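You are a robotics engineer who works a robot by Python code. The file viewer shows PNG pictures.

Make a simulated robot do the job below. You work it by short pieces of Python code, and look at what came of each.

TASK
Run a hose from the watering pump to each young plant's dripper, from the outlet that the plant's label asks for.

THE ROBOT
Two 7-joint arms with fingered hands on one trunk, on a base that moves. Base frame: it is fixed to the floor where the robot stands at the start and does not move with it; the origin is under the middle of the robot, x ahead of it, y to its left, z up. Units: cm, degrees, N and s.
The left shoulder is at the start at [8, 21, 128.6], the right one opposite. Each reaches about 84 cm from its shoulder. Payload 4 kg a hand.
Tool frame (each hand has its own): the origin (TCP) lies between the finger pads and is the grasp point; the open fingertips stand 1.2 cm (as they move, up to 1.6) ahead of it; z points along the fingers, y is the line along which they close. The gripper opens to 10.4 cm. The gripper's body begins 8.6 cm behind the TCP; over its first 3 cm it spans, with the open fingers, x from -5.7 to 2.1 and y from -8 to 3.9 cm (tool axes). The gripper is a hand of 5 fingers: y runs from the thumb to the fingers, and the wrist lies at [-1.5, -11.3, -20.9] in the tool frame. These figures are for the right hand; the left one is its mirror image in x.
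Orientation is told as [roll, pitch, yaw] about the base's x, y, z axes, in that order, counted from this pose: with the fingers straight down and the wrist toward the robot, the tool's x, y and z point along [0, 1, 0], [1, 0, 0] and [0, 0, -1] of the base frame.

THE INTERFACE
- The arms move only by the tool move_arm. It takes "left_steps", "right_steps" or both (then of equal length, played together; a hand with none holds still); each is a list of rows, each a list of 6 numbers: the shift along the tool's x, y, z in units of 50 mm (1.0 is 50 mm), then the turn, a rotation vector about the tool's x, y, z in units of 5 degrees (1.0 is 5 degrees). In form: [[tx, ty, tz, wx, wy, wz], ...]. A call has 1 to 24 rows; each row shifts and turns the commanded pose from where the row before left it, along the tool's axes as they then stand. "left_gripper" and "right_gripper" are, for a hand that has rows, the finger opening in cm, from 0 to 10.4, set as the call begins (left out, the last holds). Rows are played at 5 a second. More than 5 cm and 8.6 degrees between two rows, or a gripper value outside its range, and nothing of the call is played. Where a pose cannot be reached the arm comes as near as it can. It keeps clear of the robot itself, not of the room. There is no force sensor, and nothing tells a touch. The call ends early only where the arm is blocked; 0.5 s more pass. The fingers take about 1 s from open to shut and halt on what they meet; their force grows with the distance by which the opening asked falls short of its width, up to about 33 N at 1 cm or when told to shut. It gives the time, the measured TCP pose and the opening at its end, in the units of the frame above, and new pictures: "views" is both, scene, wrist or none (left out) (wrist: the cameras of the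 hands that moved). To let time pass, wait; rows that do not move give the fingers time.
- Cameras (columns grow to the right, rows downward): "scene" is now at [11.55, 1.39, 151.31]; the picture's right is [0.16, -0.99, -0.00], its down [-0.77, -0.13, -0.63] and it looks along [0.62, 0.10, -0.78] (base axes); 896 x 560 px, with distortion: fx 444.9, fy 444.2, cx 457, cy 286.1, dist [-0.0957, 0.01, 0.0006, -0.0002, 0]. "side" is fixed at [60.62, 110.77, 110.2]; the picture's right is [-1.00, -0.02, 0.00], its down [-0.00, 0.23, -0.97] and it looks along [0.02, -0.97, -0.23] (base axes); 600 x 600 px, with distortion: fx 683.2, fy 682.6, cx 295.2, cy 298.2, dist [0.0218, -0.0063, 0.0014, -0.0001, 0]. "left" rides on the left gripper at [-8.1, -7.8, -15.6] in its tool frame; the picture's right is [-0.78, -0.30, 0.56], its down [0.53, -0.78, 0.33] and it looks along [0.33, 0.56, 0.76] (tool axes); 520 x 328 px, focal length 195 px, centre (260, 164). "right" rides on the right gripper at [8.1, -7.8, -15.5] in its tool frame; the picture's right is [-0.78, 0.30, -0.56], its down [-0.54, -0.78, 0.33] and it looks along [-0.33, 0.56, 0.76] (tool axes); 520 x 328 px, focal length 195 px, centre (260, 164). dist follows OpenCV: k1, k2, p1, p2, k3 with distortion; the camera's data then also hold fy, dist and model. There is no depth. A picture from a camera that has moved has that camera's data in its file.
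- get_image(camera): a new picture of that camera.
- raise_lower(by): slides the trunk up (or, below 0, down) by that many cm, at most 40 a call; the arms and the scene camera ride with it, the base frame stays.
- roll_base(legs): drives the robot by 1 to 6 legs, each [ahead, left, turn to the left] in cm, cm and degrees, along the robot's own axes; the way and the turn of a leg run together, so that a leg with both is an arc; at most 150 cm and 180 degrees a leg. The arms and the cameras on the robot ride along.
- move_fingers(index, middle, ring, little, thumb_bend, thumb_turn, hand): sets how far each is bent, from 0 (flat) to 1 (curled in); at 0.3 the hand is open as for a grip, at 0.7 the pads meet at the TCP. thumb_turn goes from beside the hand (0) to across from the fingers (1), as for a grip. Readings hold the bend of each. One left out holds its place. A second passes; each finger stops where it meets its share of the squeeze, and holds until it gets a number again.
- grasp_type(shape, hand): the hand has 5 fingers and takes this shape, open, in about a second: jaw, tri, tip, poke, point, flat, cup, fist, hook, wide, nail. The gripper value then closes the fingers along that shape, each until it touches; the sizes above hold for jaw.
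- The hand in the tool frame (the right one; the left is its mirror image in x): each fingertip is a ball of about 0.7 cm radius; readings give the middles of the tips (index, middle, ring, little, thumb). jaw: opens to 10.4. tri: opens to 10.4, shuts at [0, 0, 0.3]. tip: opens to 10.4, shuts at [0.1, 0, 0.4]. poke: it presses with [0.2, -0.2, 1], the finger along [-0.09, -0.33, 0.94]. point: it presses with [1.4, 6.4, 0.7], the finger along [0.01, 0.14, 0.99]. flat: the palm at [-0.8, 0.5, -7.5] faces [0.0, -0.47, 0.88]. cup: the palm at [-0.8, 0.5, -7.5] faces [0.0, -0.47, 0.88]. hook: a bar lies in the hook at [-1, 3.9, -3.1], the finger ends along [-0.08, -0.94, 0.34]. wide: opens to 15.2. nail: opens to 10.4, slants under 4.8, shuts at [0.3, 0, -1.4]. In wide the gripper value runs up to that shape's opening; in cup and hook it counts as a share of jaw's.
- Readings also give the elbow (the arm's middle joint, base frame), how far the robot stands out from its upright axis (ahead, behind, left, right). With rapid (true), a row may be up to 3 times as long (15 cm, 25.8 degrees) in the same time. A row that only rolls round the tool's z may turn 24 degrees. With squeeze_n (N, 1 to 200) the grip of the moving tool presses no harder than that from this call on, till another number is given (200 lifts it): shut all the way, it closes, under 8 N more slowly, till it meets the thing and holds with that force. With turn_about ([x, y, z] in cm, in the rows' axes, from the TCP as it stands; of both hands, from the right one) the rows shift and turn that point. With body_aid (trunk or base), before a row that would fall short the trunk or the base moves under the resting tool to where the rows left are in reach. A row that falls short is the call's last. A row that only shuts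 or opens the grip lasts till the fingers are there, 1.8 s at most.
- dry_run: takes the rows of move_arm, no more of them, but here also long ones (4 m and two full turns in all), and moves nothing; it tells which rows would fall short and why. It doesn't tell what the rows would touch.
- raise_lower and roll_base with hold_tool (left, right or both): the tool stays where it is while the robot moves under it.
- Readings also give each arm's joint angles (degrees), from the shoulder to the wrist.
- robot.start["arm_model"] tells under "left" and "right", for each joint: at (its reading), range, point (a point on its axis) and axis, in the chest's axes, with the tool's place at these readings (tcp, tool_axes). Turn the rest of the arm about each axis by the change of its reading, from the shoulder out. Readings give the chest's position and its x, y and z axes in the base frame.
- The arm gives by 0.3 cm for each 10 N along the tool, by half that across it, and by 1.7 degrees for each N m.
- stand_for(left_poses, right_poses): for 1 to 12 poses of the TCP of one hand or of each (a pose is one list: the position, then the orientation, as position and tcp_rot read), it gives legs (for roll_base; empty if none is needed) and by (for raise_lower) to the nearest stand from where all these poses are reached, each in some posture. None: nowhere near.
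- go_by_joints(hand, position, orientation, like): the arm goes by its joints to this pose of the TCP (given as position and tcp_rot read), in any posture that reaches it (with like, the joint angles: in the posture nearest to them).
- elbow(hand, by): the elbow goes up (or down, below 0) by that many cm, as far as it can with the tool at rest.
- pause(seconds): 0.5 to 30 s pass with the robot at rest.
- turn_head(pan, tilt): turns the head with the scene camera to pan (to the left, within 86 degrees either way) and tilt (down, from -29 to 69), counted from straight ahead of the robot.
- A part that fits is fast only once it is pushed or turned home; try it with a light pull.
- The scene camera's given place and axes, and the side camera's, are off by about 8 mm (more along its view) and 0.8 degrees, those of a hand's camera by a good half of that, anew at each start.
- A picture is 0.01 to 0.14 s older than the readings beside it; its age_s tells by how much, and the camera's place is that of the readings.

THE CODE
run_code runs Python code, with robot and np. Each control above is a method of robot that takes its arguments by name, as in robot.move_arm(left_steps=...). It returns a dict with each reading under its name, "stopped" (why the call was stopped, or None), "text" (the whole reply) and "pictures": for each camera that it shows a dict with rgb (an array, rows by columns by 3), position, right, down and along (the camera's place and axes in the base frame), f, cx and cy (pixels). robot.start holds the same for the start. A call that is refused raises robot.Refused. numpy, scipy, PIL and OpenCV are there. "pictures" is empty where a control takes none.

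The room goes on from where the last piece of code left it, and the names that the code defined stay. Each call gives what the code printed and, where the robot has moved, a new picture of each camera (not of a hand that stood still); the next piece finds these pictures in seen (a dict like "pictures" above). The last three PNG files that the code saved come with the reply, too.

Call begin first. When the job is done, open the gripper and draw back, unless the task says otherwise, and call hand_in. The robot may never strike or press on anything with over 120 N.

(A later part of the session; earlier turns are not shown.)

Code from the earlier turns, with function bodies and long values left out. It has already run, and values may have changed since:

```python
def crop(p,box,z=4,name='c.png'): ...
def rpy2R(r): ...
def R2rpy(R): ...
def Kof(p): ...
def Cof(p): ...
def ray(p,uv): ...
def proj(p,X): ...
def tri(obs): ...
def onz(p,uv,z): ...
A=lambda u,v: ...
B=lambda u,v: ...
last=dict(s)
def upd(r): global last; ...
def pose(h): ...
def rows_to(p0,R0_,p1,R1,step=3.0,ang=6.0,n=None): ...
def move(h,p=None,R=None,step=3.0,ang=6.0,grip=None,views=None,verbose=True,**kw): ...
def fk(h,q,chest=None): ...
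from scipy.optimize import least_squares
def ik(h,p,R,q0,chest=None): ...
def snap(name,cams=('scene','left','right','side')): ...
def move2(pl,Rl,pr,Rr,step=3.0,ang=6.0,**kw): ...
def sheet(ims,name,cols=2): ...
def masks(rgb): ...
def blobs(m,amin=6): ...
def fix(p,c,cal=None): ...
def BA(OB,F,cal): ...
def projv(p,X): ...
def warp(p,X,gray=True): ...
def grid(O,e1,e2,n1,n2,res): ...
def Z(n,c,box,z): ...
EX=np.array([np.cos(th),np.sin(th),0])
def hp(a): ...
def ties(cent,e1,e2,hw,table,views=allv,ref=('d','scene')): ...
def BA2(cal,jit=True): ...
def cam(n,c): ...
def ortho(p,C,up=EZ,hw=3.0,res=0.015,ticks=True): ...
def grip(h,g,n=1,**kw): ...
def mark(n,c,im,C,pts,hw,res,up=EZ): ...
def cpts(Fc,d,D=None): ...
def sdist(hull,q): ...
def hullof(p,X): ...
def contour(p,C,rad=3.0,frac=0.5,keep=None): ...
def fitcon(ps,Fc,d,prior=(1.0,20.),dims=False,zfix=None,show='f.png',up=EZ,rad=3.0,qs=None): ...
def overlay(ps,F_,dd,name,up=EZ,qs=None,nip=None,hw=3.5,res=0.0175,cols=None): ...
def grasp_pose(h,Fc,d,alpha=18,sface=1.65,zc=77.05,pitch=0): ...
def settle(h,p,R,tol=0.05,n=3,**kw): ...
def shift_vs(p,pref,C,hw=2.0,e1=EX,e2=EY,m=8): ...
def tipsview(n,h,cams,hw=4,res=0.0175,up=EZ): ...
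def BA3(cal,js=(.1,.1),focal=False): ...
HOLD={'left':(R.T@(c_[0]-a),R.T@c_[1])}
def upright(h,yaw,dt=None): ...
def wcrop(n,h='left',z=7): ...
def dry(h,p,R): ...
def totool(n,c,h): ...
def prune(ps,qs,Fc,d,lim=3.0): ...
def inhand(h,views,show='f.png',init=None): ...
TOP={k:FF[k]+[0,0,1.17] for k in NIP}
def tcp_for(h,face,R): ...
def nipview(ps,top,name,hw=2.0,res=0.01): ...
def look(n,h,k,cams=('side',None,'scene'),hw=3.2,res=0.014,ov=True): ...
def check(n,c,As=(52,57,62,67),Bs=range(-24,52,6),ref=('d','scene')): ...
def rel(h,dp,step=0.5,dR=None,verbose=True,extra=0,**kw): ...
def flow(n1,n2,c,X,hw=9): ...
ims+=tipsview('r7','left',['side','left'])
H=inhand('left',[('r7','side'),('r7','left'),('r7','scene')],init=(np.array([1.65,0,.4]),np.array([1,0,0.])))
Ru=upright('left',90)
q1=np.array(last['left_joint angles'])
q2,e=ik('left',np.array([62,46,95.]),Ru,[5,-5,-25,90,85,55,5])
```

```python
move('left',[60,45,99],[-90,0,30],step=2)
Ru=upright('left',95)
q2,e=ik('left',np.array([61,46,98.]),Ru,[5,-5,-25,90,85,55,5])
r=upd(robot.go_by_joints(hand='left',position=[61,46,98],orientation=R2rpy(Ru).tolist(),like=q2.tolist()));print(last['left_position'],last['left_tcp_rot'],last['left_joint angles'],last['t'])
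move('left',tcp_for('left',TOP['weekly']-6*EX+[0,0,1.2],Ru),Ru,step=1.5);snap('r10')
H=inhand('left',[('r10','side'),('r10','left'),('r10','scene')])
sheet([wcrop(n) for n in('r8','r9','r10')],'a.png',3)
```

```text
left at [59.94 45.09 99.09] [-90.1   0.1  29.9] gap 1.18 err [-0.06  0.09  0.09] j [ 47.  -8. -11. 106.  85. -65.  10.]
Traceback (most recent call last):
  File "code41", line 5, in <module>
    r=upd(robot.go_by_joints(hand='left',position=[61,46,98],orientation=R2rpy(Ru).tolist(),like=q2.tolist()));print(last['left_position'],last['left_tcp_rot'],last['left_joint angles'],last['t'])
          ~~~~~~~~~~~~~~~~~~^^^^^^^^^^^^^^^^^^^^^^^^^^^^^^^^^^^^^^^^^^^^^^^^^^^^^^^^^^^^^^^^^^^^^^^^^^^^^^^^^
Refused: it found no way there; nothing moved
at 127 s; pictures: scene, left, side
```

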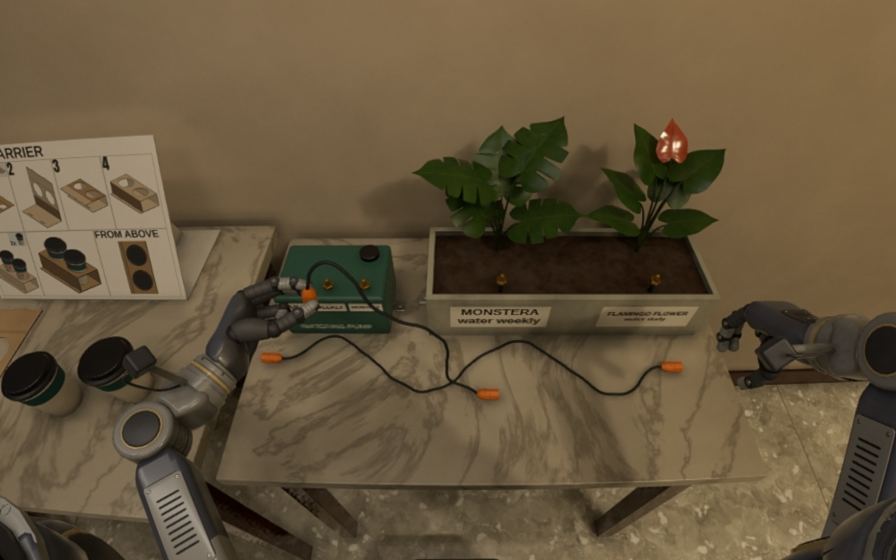

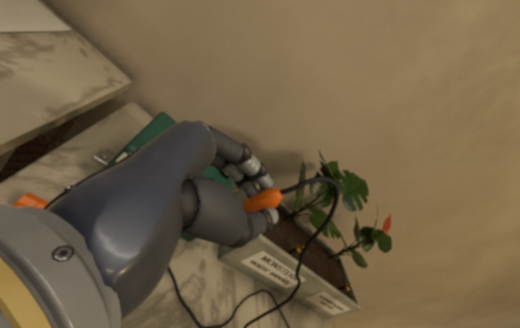

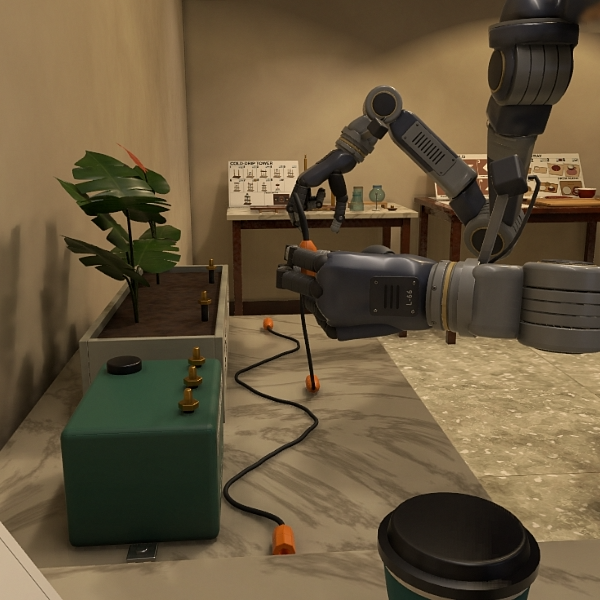

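```python
def swing_path(h,p,q,j6_end,n=14):
    q=np.array(q,float);out=[];p0=fk(h,q)[0];q0=q.copy()
    for t in np.linspace(0,1,n+1)[1:]:
        j6=q0[5]+(j6_end-q0[5])*t;pt=p0+(np.array(p)-p0)*min(1,2*t)
        def f(x):
            qq=np.r_[x[:5],j6,q0[6]];a,R,J=fk(h,qq);d=R@HOLD[h][1]
            return np.r_[a-pt,0.05*(x[2]-q0[2]),3*d[0],3*d[1],0.02*(x[4]-q0[4])]
        x=least_squares(f,q[:5]).x;q=np.r_[x,j6,q0[6]];out.append(q)
    return out
def follow(h,Q,**kw):
    a,R=pose(h);rows=[]
    for q in Q:
        b,Rb,_=fk(h,q);rows+=rows_to(a,R,b,Rb,2.5,5);a,R=b,Rb
    while rows:
        r=upd(robot.move_arm(**{h+'_steps':rows[:24]},**kw));rows=rows[24:]
        if r.get('stopped'):break
    print(h,last[h+'_position'],last[h+'_tcp_rot'],np.round(last[h+'_joint angles']),last['t'])
Q=swing_path('left',[65,46,95.5],last['left_joint angles'],45,11)
for q in Q:
    p,R,J=fk('left',q);print(np.round(q),p,R2rpy(R),J[3])
follow('left',Q[:4])
```

```text
[ 43. -12. -11. 106.  87. -55.  10.] [60.72 45.27 98.51] [-94.91   3.29  36.2 ] [15.97 36.56 91.64]
[ 39. -14. -11. 107.  85. -45.  10.] [61.67 45.43 97.85] [-93.97   4.06  42.25] [14.63 36.09 92.03]
[ 34. -16. -11. 108.  84. -35.  10.] [62.63 45.59 97.19] [-93.07   4.36  47.58] [13.57 36.24 92.27]
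[ 29. -16. -11. 107.  82. -25.  10.] [63.58 45.76 96.52] [-92.27   4.26  52.46] [12.84 36.84 92.36]
[ 23. -16. -11. 106.  82. -15.  10.] [64.53 45.92 95.86] [-91.64   3.86  57.08] [12.48 37.73 92.31]
[ 18. -16. -11. 105.  81.  -5.  10.] [65.01 46.   95.53] [-91.34   3.15  61.73] [12.08 38.58 92.32]
[ 13. -16. -11. 105.  80.   5.  10.] [65.01 46.   95.52] [-91.43   2.25  66.34] [11.62 39.42 92.37]
[  8. -16. -11. 104.  80.  15.  10.] [65.01 46.   95.52] [-91.79   1.3   70.85] [11.57 40.39 92.3 ]
[  2. -15. -11. 103.  80.  25.  10.] [65.01 46.   95.52] [-92.41   0.38  75.39] [11.95 41.39 92.12]
[ -3. -13. -11. 101.  79.  35.  10.] [65.01 46.   95.51] [-93.29  -0.45  80.07] [12.75 42.29 91.85]
[ -8. -11. -11.  98.  80.  45.  10.] [65.   46.   95.51] [-94.39  -1.14  85.02] [13.99 42.99 91.51]
left [63.82, 45.87, 96.49] [-92.3, 4.3, 52.6] [ 47. -18. -24. 107.  80. -31.   7.] 129.2
at 129 s; pictures: scene, left, side
```

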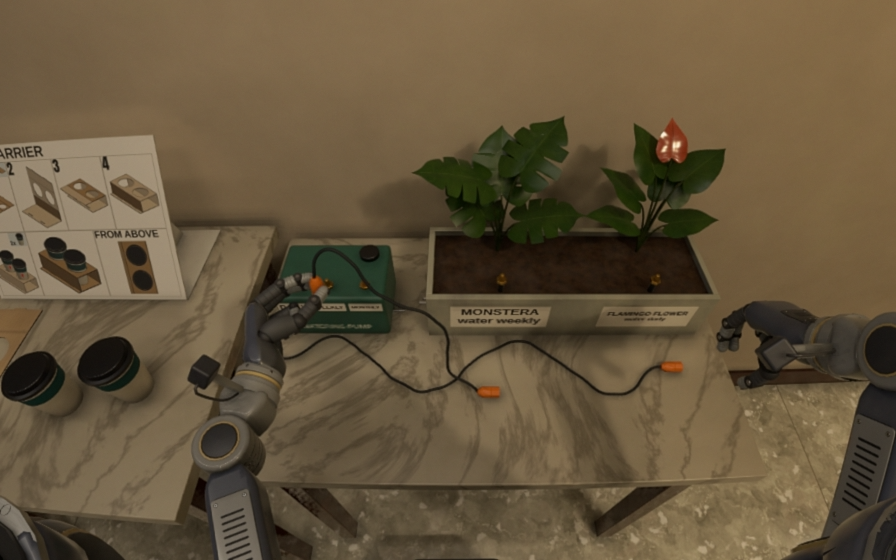

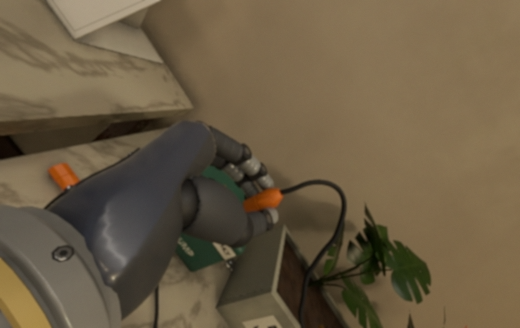

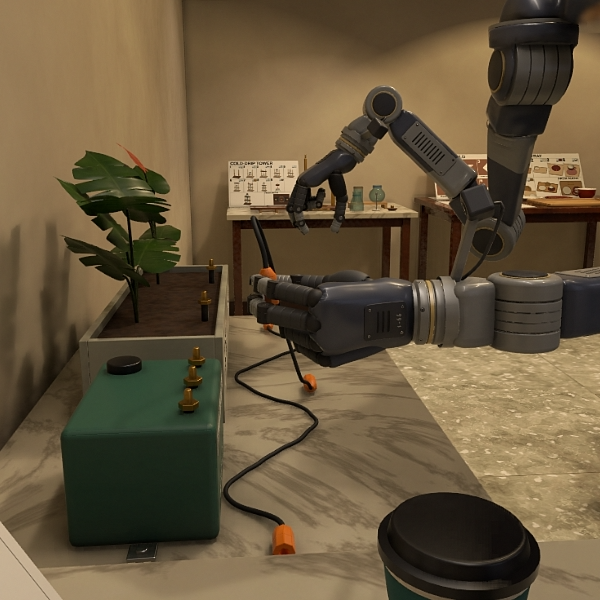

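```python
Q=swing_path('left',[65,46,95.],last['left_joint angles'],45,8);follow('left',Q)
snap('r10')
H=inhand('left',[('r10','side'),('r10','left'),('r10','scene')])
sheet([wcrop(n) for n in('r8','r9','r10')],'a.png',3);print(last['left_fingertips'])
```

```text
left [65.01, 45.93, 94.97] [-93.0, -1.5, 86.6] [ 92. -56. -48.  98. 121. -32. -76.] 131.4
in hand [ 1.91  0.26 -0.16] [ 0.96  0.19 -0.21] tilt [ 10.66 -12.38]
[[-0.9, 1.19, 0.41], [0.88, 1.23, 0.42], [2.47, -0.43, -6.55], [3.72, -0.55, -7.12], [-0.03, -1.67, 0.29]]
at 133 s; pictures: scene, left, side, f.png, a.png
```

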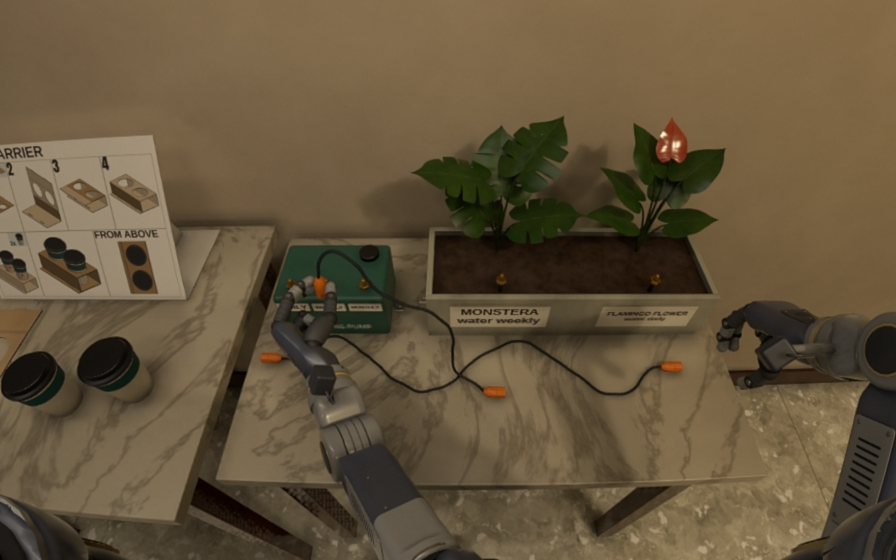

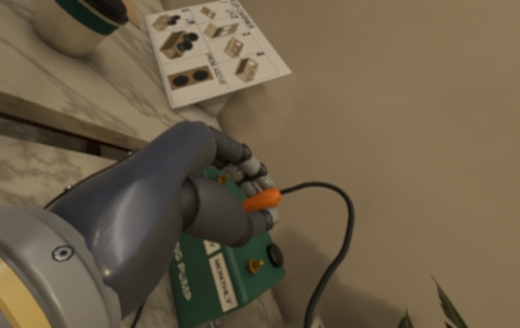

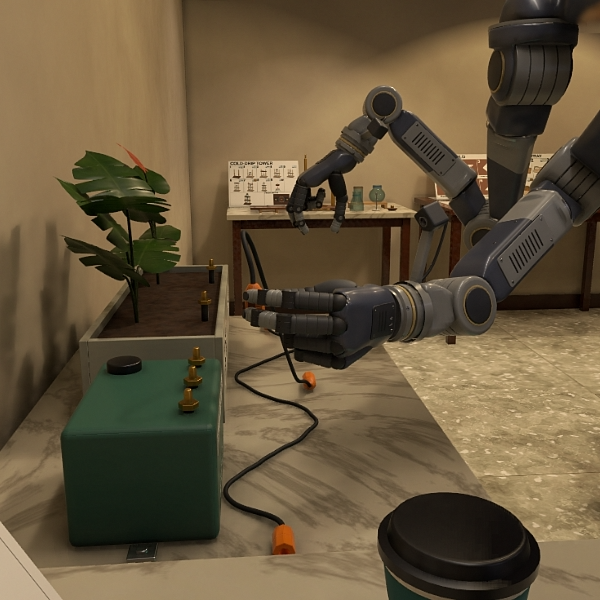

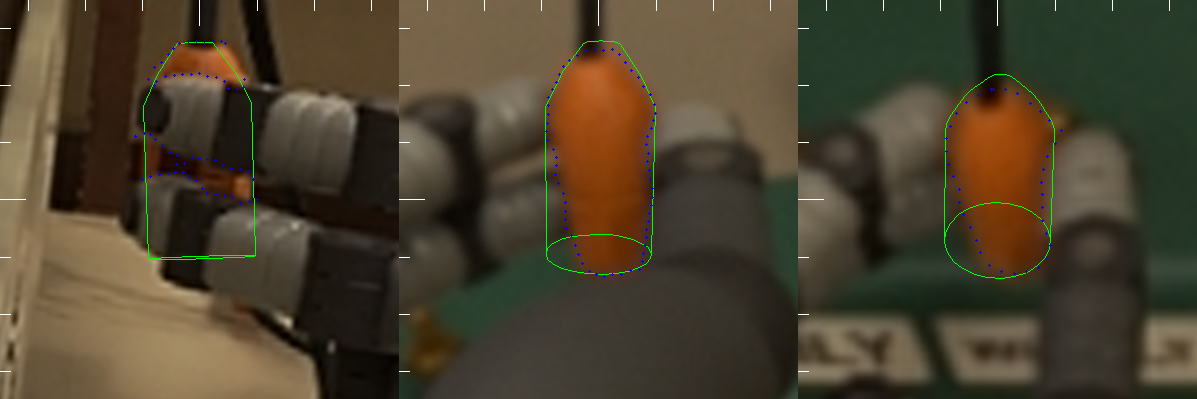

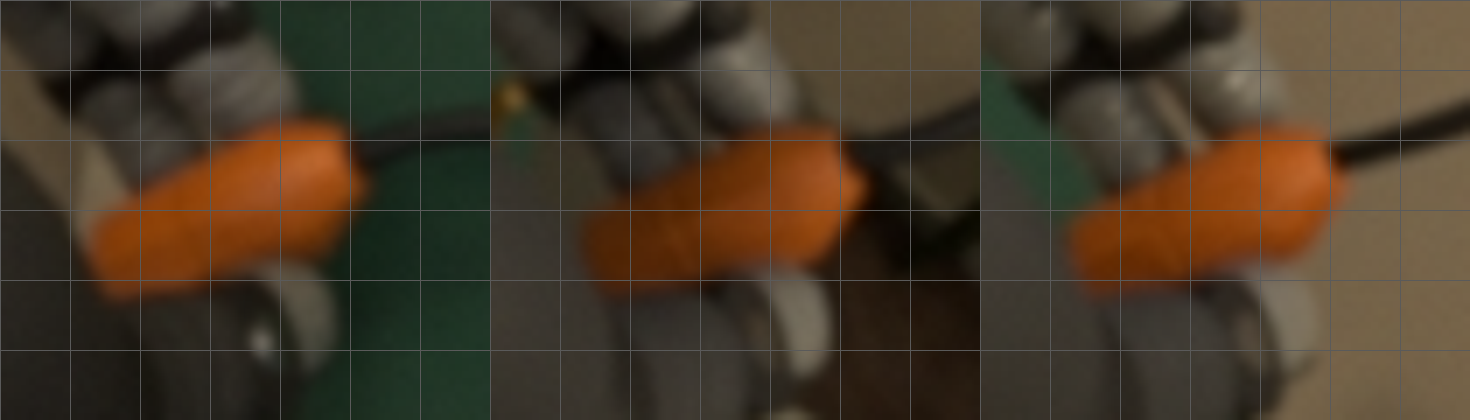

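```python
print(last['left_elbow'],last['chest position'])
HOLD['left']=(np.array([1.76,-0.08,0.14]),np.array([0.987,0.02,-0.16]))
for yaw in(95,110,120):
    Ru=upright('left',yaw);tp=tcp_for('left',TOP['weekly']+[0,0,-1.3],Ru);dry('left',tp,Ru)
    for q0 in (last['left_joint angles'],[0,5,-20,80,90,70,10]):
        q,e=ik('left',tp,Ru,q0);print(yaw,np.round(q),round(e,2),fk('left',q)[2][[3,5]].round(0).tolist())
```

```text
[23.53, 17.06, 104.9] [16.05, 20.66, 120.49]
every row is in reach
left fingertips at the last pose, as now bent (base frame): [[70.8, 49.3, 90.3], [71.1, 49.3, 88.5], [64.7, 47.1, 85.8], [64.3, 46.8, 84.6], [71.1, 46.4, 89.4]]
95 [ 107.  -42.  -67.   69.  161.  -41. -107.] 0.01 [[28.0, 22.0, 99.0], [51.0, 35.0, 85.0]]
95 [  0.   7. -23.  69.  77.  62.  27.] 0.0 [[23.0, 43.0, 91.0], [51.0, 35.0, 85.0]]
left hand would fall short: row 4, 5 (row 4: joint 1, 5 at its end (1 is at the shoulder); short by 0.4 cm and 1.0 degrees; another posture of the arm reaches the last pose; with body_aid the robot looks for a place from which the rows are in reach)
left fingertips at the last pose, as now bent (base frame): [[70.5, 49.2, 90.3], [70.8, 49.2, 88.5], [65.1, 45.5, 85.8], [64.8, 45.1, 84.6], [71.5, 46.4, 89.4]]
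110 [ 107.  -51.  -62.   69.  164.  -48. -117.] 2.86 [[29.0, 20.0, 102.0], [52.0, 31.0, 86.0]]
110 [-10.  17. -23.  57.  88.  84.  24.] 0.0 [[29.0, 43.0, 91.0], [55.0, 30.0, 85.0]]
left hand would fall short: row 4, 5, 6 (row 4: joint 1, 5 at its end (1 is at the shoulder); short by 0.4 cm and 1.0 degrees; another posture of the arm reaches the last pose; with body_aid the robot looks for a place from which the rows are in reach)
left fingertips at the last pose, as now bent (base frame): [[70.3, 49.0, 90.3], [70.5, 49.2, 88.5], [65.7, 44.5, 85.8], [65.4, 44.1, 84.6], [71.7, 46.5, 89.4]]
120 [ 107.  -55.  -59.   70.  164.  -52. -121.] 5.21 [[30.0, 18.0, 104.0], [52.0, 29.0, 87.0]]
120 [-17.  26. -19.  46.  94.  95.  25.] 0.0 [[33.0, 41.0, 93.0], [59.0, 28.0, 85.0]]
at 133 s; pictures: scene, side
```

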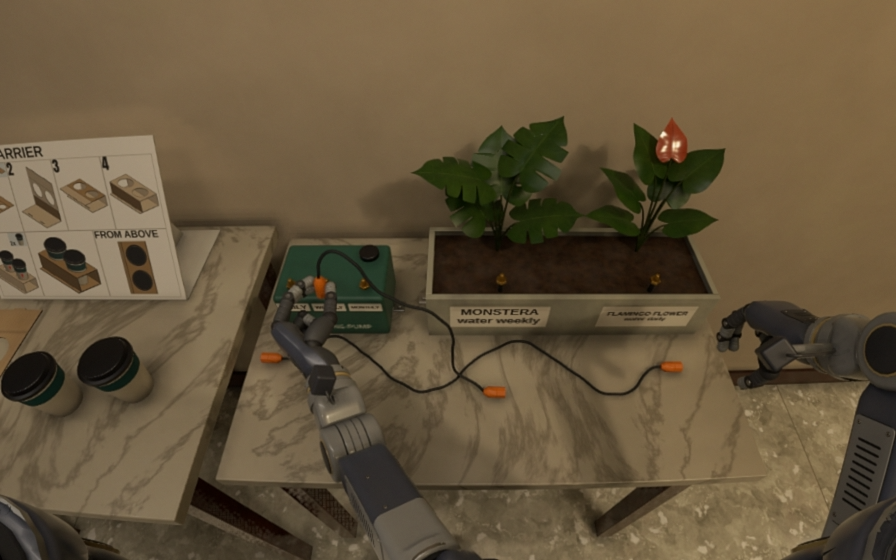

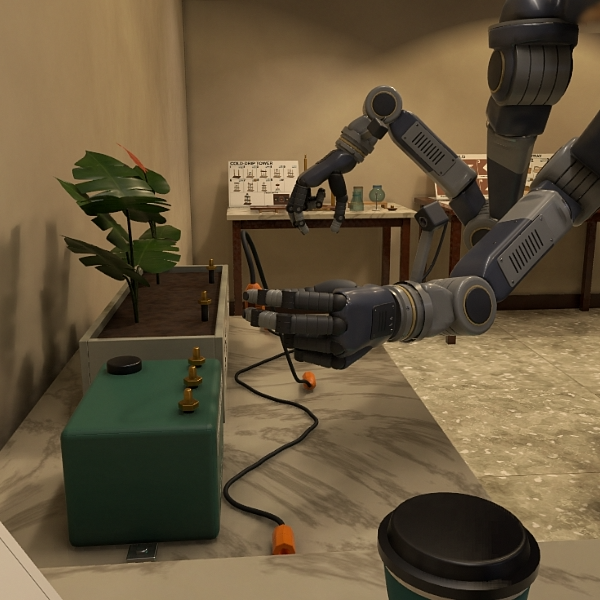

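```python
q1=np.array(last['left_joint angles'])
for pe,yaw in(([65,46,96.],95),([66,47,97.],80)):
    Ru=upright('left',yaw);q2,e=ik('left',np.array(pe),Ru,[5,0,-22,90,75,55,15]);print(np.round(q2),e)
    for t in np.linspace(0,1,7):
        p,R,J=fk('left',q1+(q2-q1)*t);print('  ',p,R2rpy(R),J[3])
```

```text
[  2.  -5. -27.  92.  79.  62.  13.] 0.0002351639054903306
   [64.69 45.97 95.04] [-93.03  -1.64  86.59] [ 23.72  16.86 104.68]
   [63.11 41.59 86.44] [-80.86   7.11  77.26] [ 17.4   19.71 101.16]
   [60.67 41.23 80.37] [-70.22  11.02  76.62] [12.87 24.36 98.04]
   [59.69 43.8  78.21] [-64.64   8.87  80.68] [10.65 29.95 95.39]
   [61.01 46.83 80.57] [-67.65   3.49  86.09] [10.87 35.49 93.27]
   [63.54 47.91 87.01] [-79.9   -0.32  91.42] [13.27 40.   91.72]
   [65. 46. 96.] [-99.21   1.15  94.81] [17.2  42.7  90.79]
[  4. -11. -15.  99.  72.  33.  21.] 0.00079596891628166
   [64.69 45.97 95.04] [-93.03  -1.64  86.59] [ 23.72  16.86 104.68]
   [62.59 42.05 87.83] [-83.63   5.46  76.71] [ 17.59  19.28 101.62]
   [60.19 41.73 82.83] [-75.71   9.42  73.77] [12.95 23.36 98.85]
   [59.32 43.98 81.07] [-71.6    9.05  74.99] [10.24 28.4  96.4 ]
   [60.67 46.8  83.07] [-73.85   5.72  77.54] [ 9.64 33.62 94.34]
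   [63.49 48.17 88.68] [-83.36   2.31  79.62] [11.   38.21 92.68]
   [66. 47. 97.] [-99.21   1.15  79.81] [13.91 41.48 91.47]
at 133 s; pictures: none, as the robot has not moved
```

```python
move('left',[65,45,96],[-93,2,45],step=2,ang=6);print(last['left_elbow'])
r=upd(robot.roll_base(legs=[[-7,0,0]],hold_tool='left'));print(last['robot x, y, heading'],last['left_position'],last['left_joint angles'],last['left_elbow'],last['t'])
if last['left_elbow'][2]>94:
    r=upd(robot.elbow(hand='left',by=-(last['left_elbow'][2]-90)));print(r['text'][:200]);print(last['left_joint angles'],last['left_elbow'])
```

```text
left at [64.78 44.86 95.91] [-92.7   2.2  45.2] gap 1.21 err [-0.22 -0.14 -0.09] j [ 39. -12. -17. 102.  87. -36.   3.]
[15.64, 37.2, 91.72]
[8.47, 20.12, 6.2] [64.91, 45.05, 95.97] [34.9, 2.3, -21.7, 90.8, 87.2, -27.0, 7.8] [13.65, 41.97, 90.74] 137.1
at 137 s; pictures: scene, right, left, side
```

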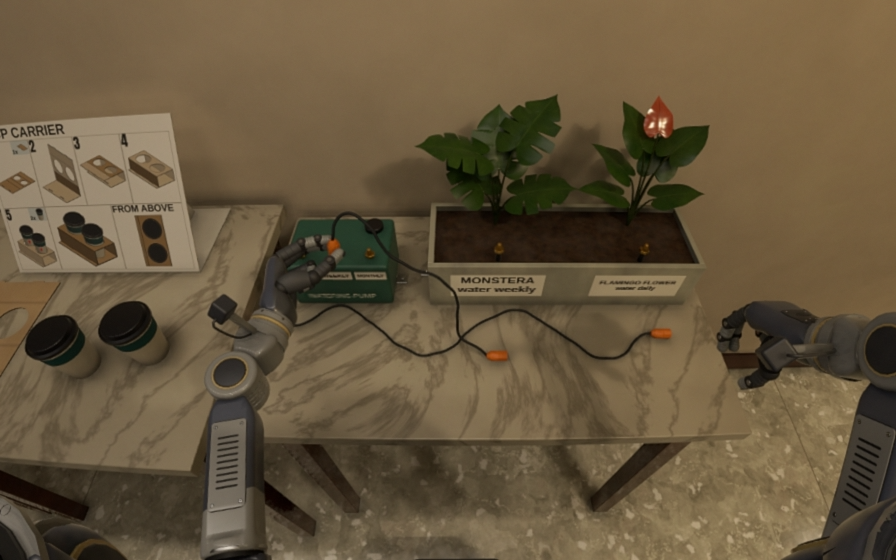

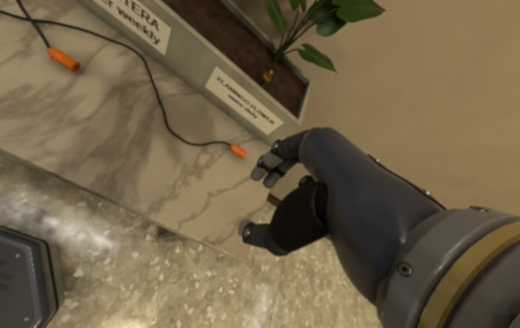

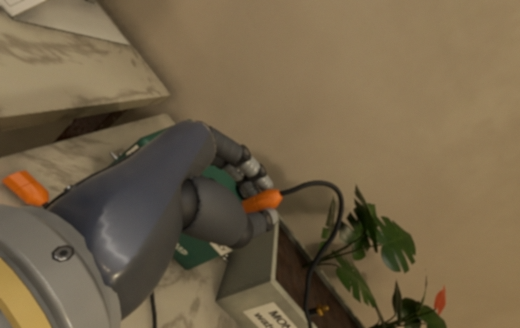

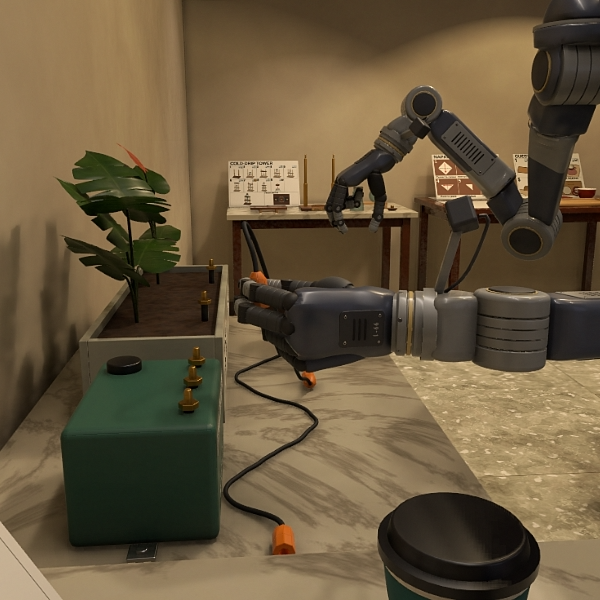

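```python
def hop(h,p,j6,go=True):
    q1=np.array(last[h+'_joint angles']);q2=swing_path(h,p,q1,j6,6)[-1];pe,Re,J=fk(h,q2)
    path=np.array([fk(h,q1+(q2-q1)*t)[0] for t in np.linspace(0,1,9)])
    print('to',np.round(q2),pe,R2rpy(Re),'elbow',J[3],'path box',path.min(0),path.max(0))
    if go:
        upd(robot.go_by_joints(hand=h,position=pe.tolist(),orientation=R2rpy(Re).tolist(),like=q2.tolist()))
        print(last[h+'_position'],last[h+'_tcp_rot'],last[h+'_joint angles'],last[h+'_finger_gap'],last['t'])
hop('left',[64,45.5,96],38)
Ru=upright('left',112)
move('left',tcp_for('left',TOP['weekly']-6*EX+[0,0,1.5],Ru),Ru,step=1.5);snap('r11')
sheet([wcrop(n) for n in('r8','r10','r11')],'b.png',3)
look('r11','left','weekly')
```

```text
to [  7.  -1. -22.  91.  86.  38.   8.] [64.   45.5  96.01] [-95.4    2.2   81.74] elbow [12.26 41.79 90.66] path box [64.   44.87 96.01] [66.46 45.5  96.25]
[63.94, 45.53, 96.01] [-95.1, 2.2, 82.1] [19.3, -1.1, -34.3, 91.9, 85.9, 38.2, 7.1] 1.28 140.4
left at [64.88 47.36 92.18] [-99.5   1.2 111.6] gap 1.28 err [0.05 0.01 0.03] j [ -1.  21. -38.  60.  96.  89.  19.]
r11 face-top [-5.91 -0.61  1.53] dir [ 0.01  0.   -1.  ] gap 1.28
at 142 s; pictures: scene, left, side, b.png, a.png
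```

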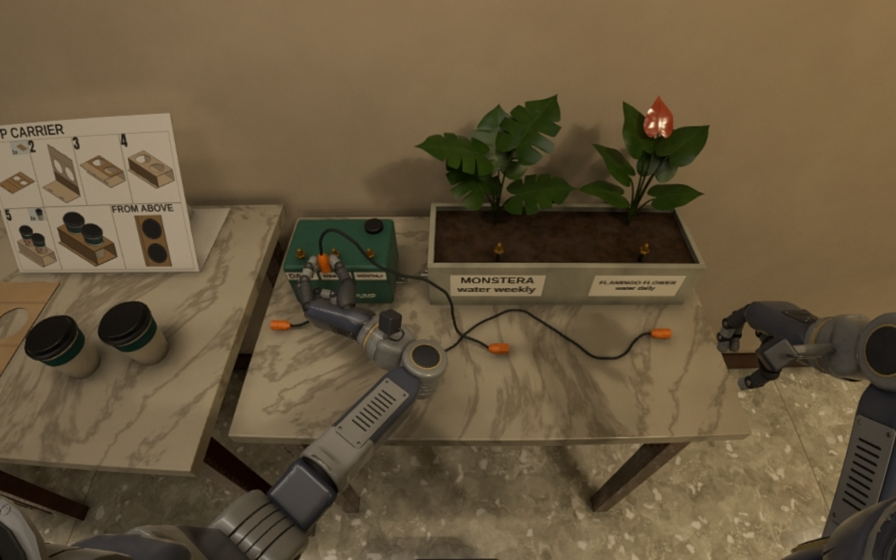

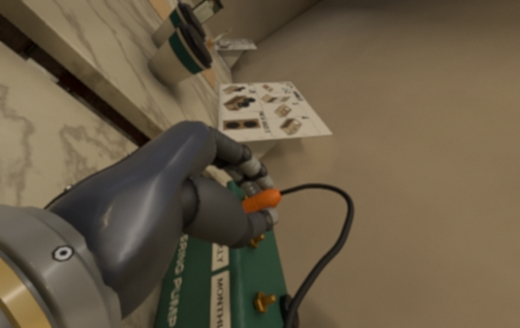

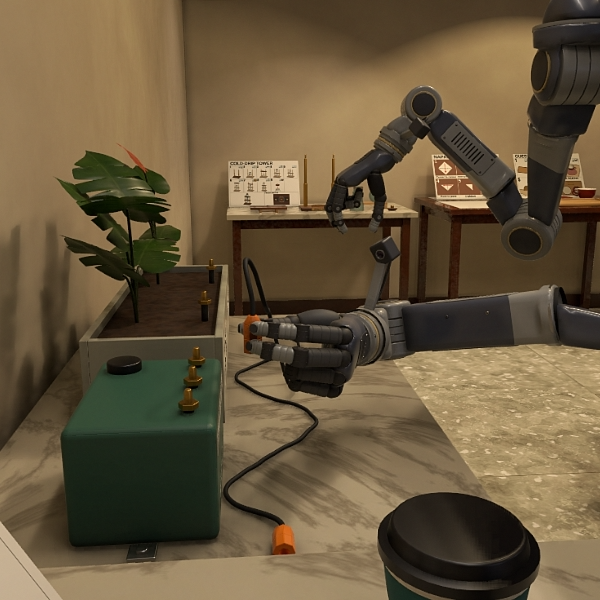

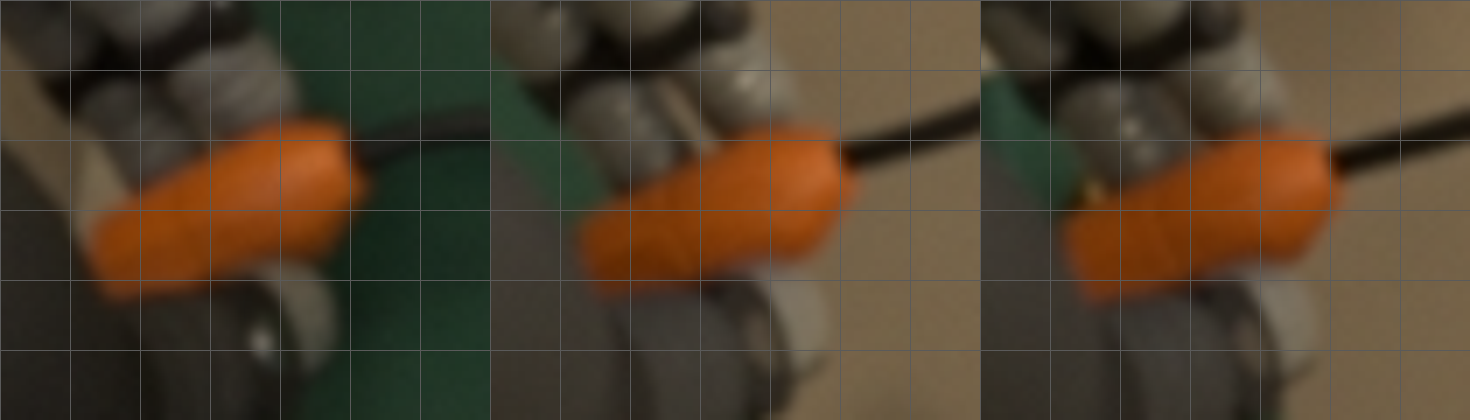

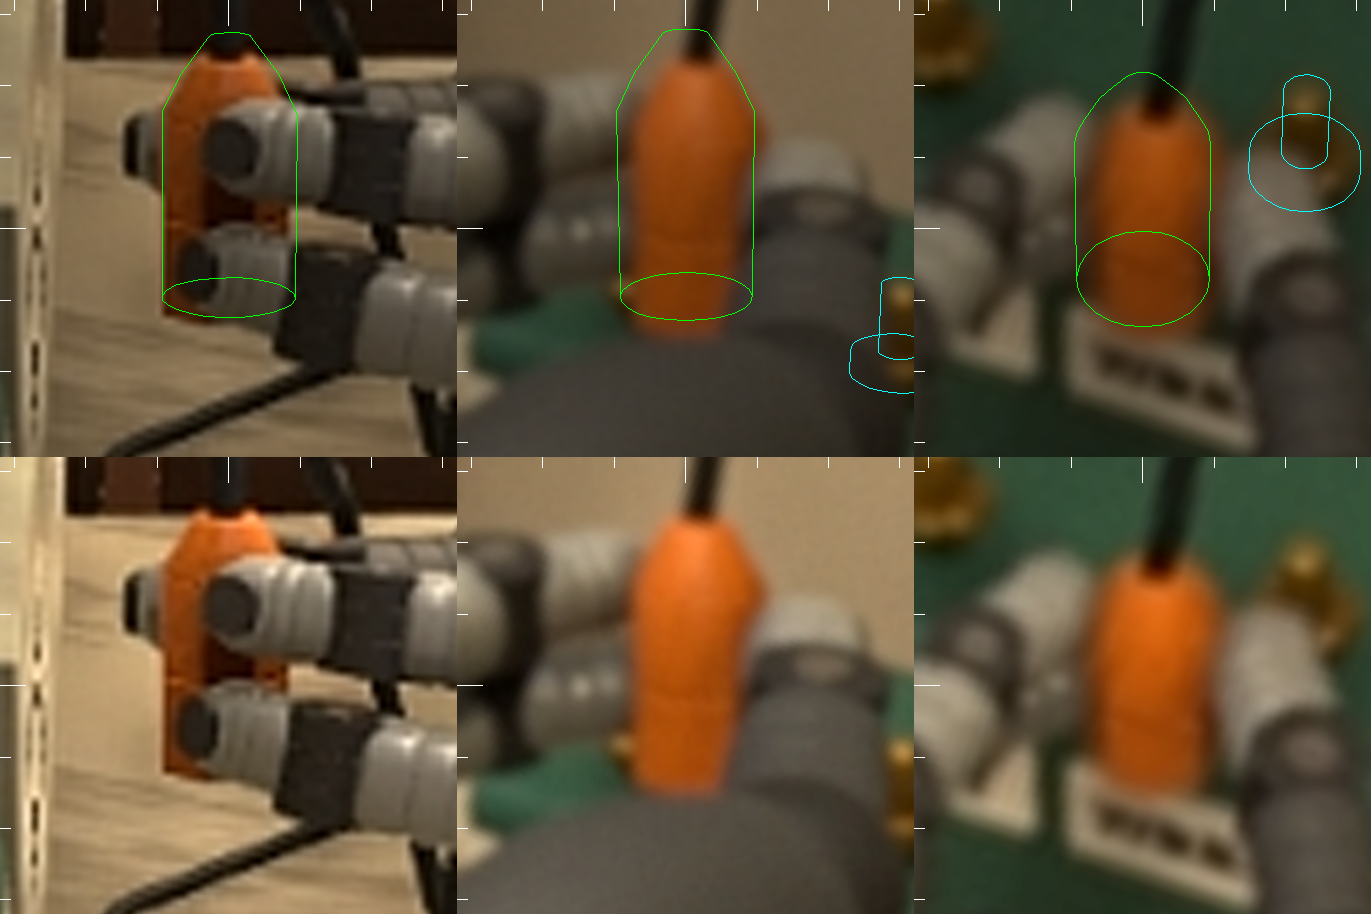

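```python
def adj(h,dw):
    a,R=pose(h);HOLD[h]=(HOLD[h][0]+R.T@np.array(dw,float),HOLD[h][1])
def off(h,k):
    a,R=pose(h);return a+R@HOLD[h][0]-TOP[k]
adj('left',[0,-.18,-.25]);o=off('left','weekly');print(o)
rel('left',[-o[0],-o[1],0.7-o[2]],0.8,extra=1)
look('r12','left','weekly')
```

```text
[-5.91 -0.79  1.28]
left moved [ 6.    0.69 -0.63] at [70.88 48.05 91.55] [-99.5   1.3 111.6] gap 1.34 [[-0.85, 1.2, 0.3], [0.91, 1.19, 0.39], [-0.09, -1.72, 0.25]] t 144.3
r12 face-top [ 0.09 -0.1   0.65] dir [ 0.01 -0.   -1.  ] gap 1.34
at 145 s; pictures: scene, left, side, a.png
```

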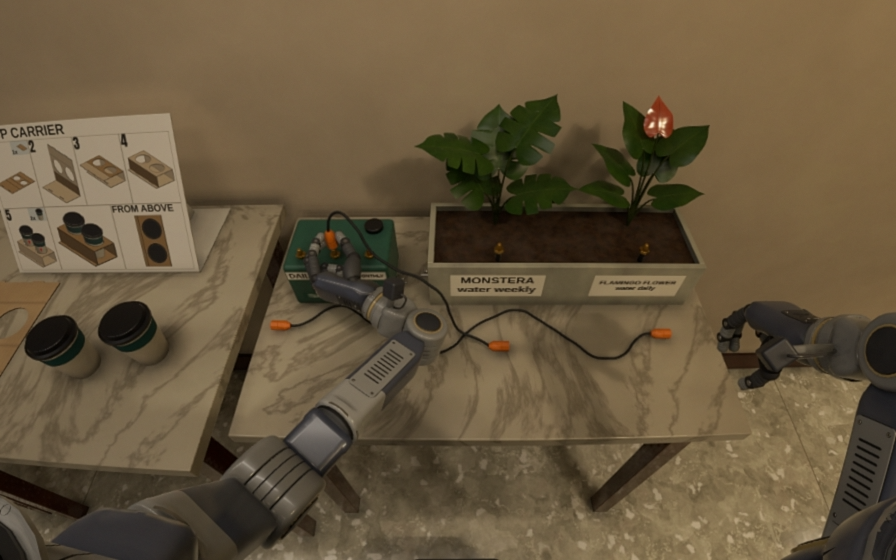

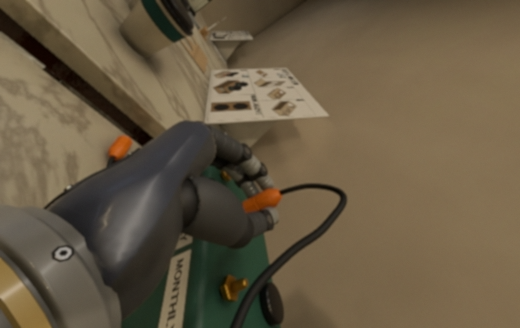

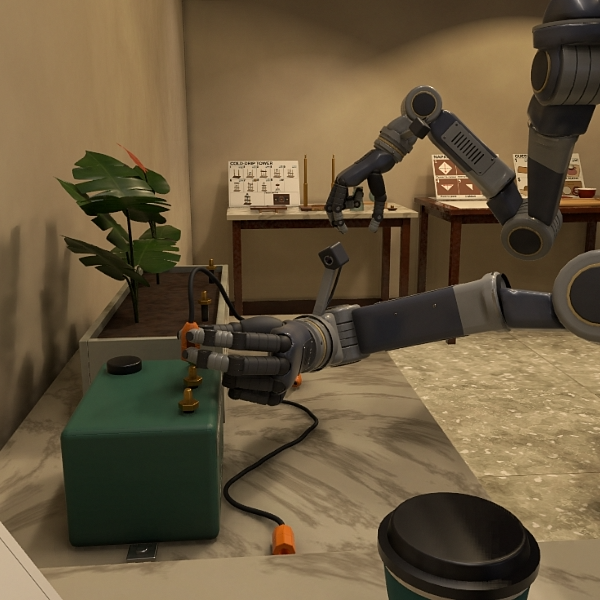

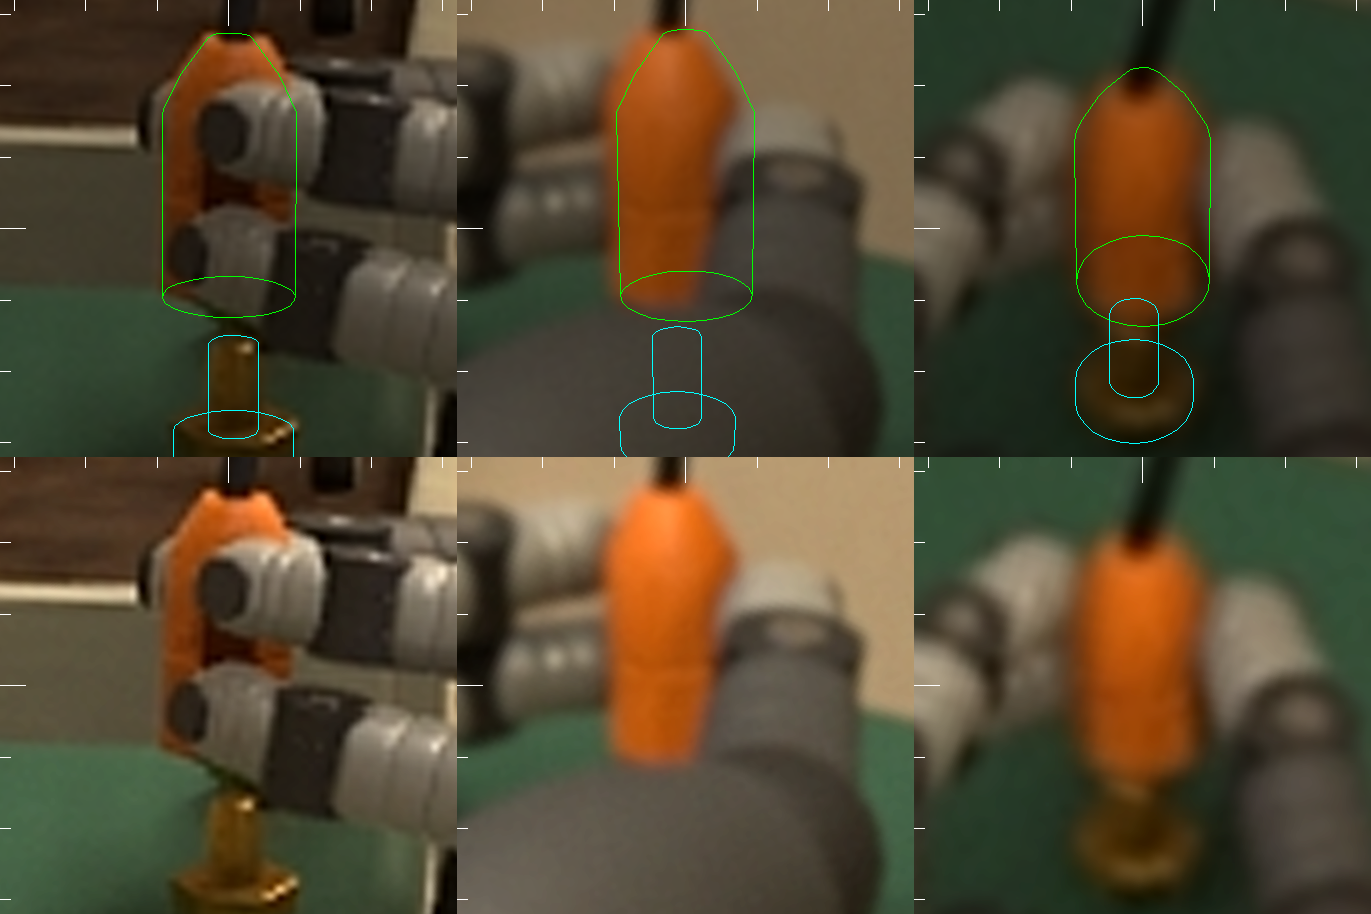

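```python
rel('left',[-.11,-.06,-.3],0.3)
rel('left',[0,0,-.75],0.2,extra=1)
look('r13','left','weekly')
a,R=pose('left');print('side flow finger',flow('r12','r13','side',a+R@[-.8,2,0]+[0,0,1]))
```

```text
left moved [-0.16 -0.07 -0.19] at [70.72 47.98 91.36] [-99.4   1.3 111.5] gap 1.34 [[-0.85, 1.2, 0.3], [0.91, 1.19, 0.39], [-0.09, -1.72, 0.25]] t 145.7
left moved [ 0.07  0.   -0.61] at [70.79 47.98 90.75] [-99.5   1.3 111.5] gap 1.32 [[-0.77, 1.21, 0.34], [0.91, 1.19, 0.39], [0.0, -1.74, 0.35]] t 146.8
r13 face-top [-0.   -0.17 -0.15] dir [ 0.01 -0.   -1.  ] gap 1.32
side flow finger (array([0.15, 0.97]), 0.96)
at 147 s; pictures: scene, left, side, a.png
```

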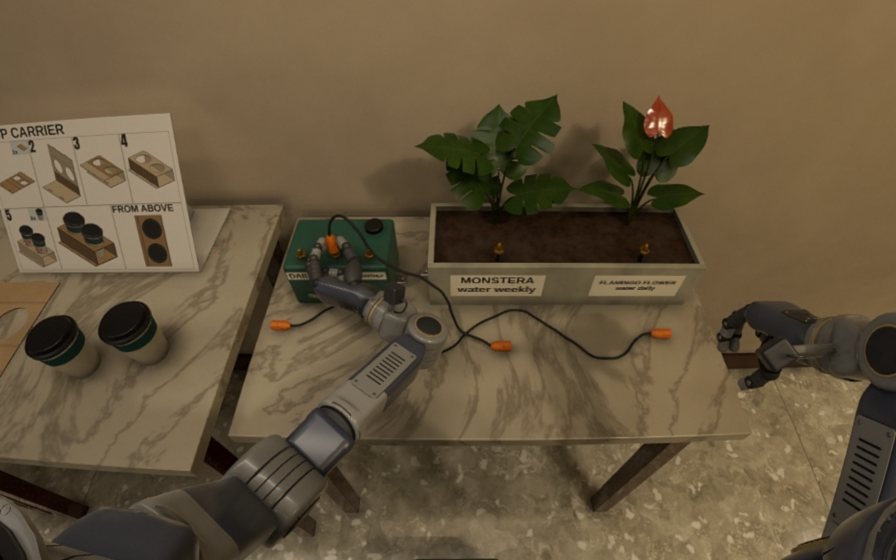

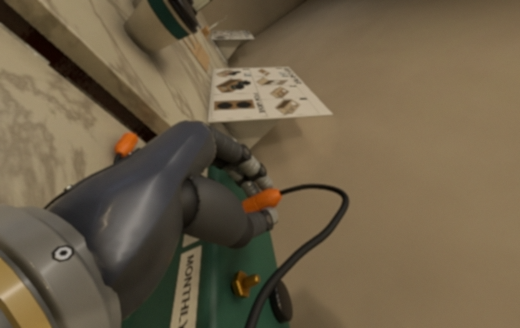

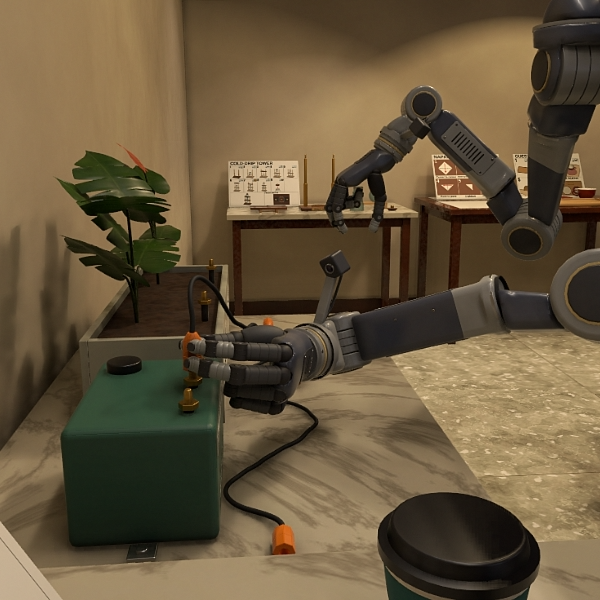

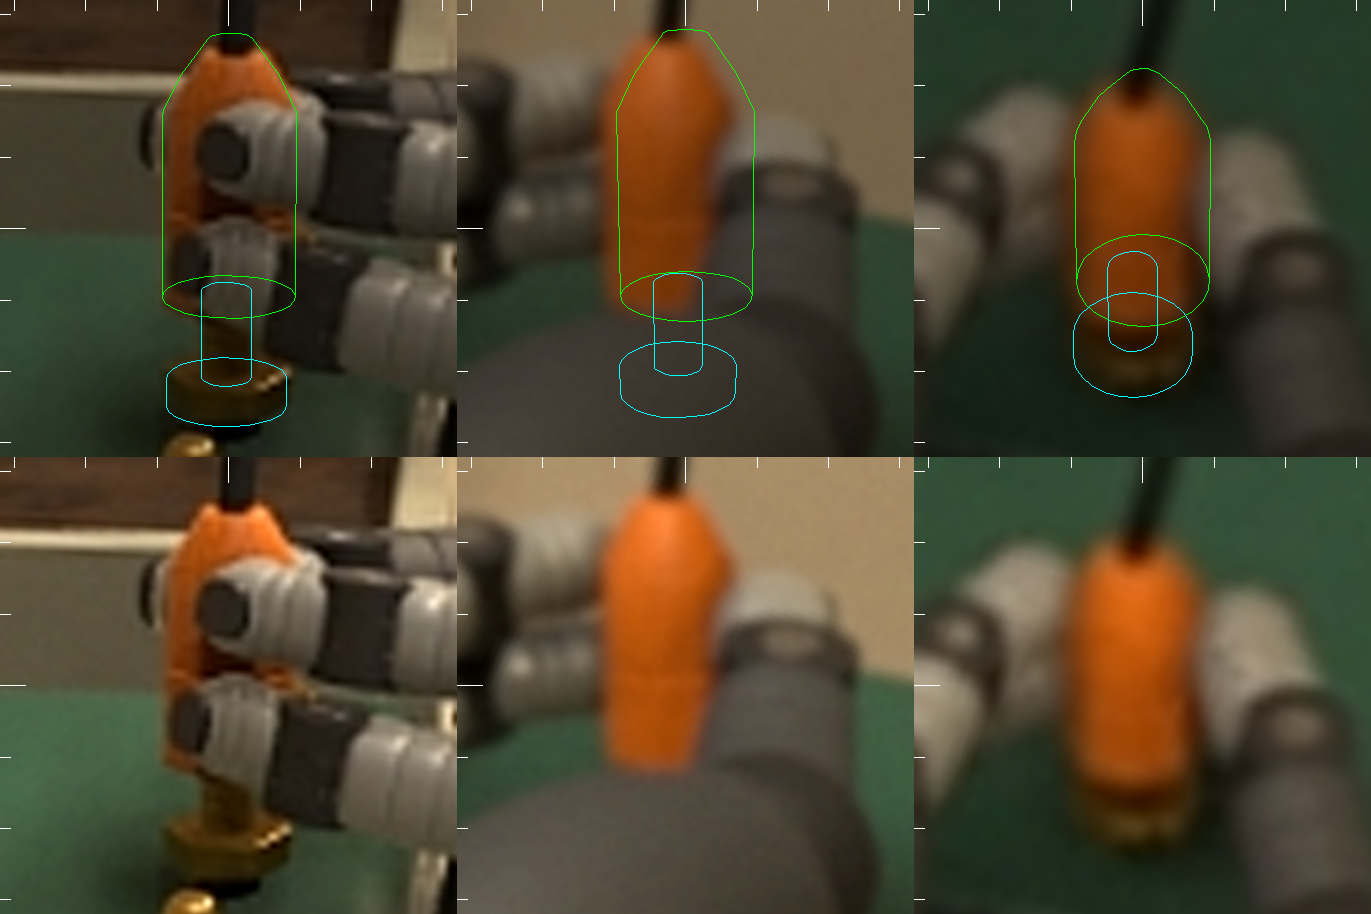

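```python
rel('left',[0,0,-.9],0.2,extra=1)
look('r14','left','weekly')
a,R=pose('left');print('side flow finger',flow('r13','r14','side',a+R@[-.8,2,0]+[0,0,1]))
```

```text
left moved [-0.1  -0.07 -0.76] at [70.69 47.91 89.99] [-99.7   1.3 111.5] gap 1.4 [[-0.77, 1.21, 0.34], [0.91, 1.31, 0.41], [-0.21, -1.6, 0.2]] t 148.4
r14 face-top [-0.1  -0.24 -0.91] dir [ 0.01  0.   -1.  ] gap 1.4
side flow finger (array([0.02, 0.52]), 0.94)
at 149 s; pictures: scene, left, side, a.png
```

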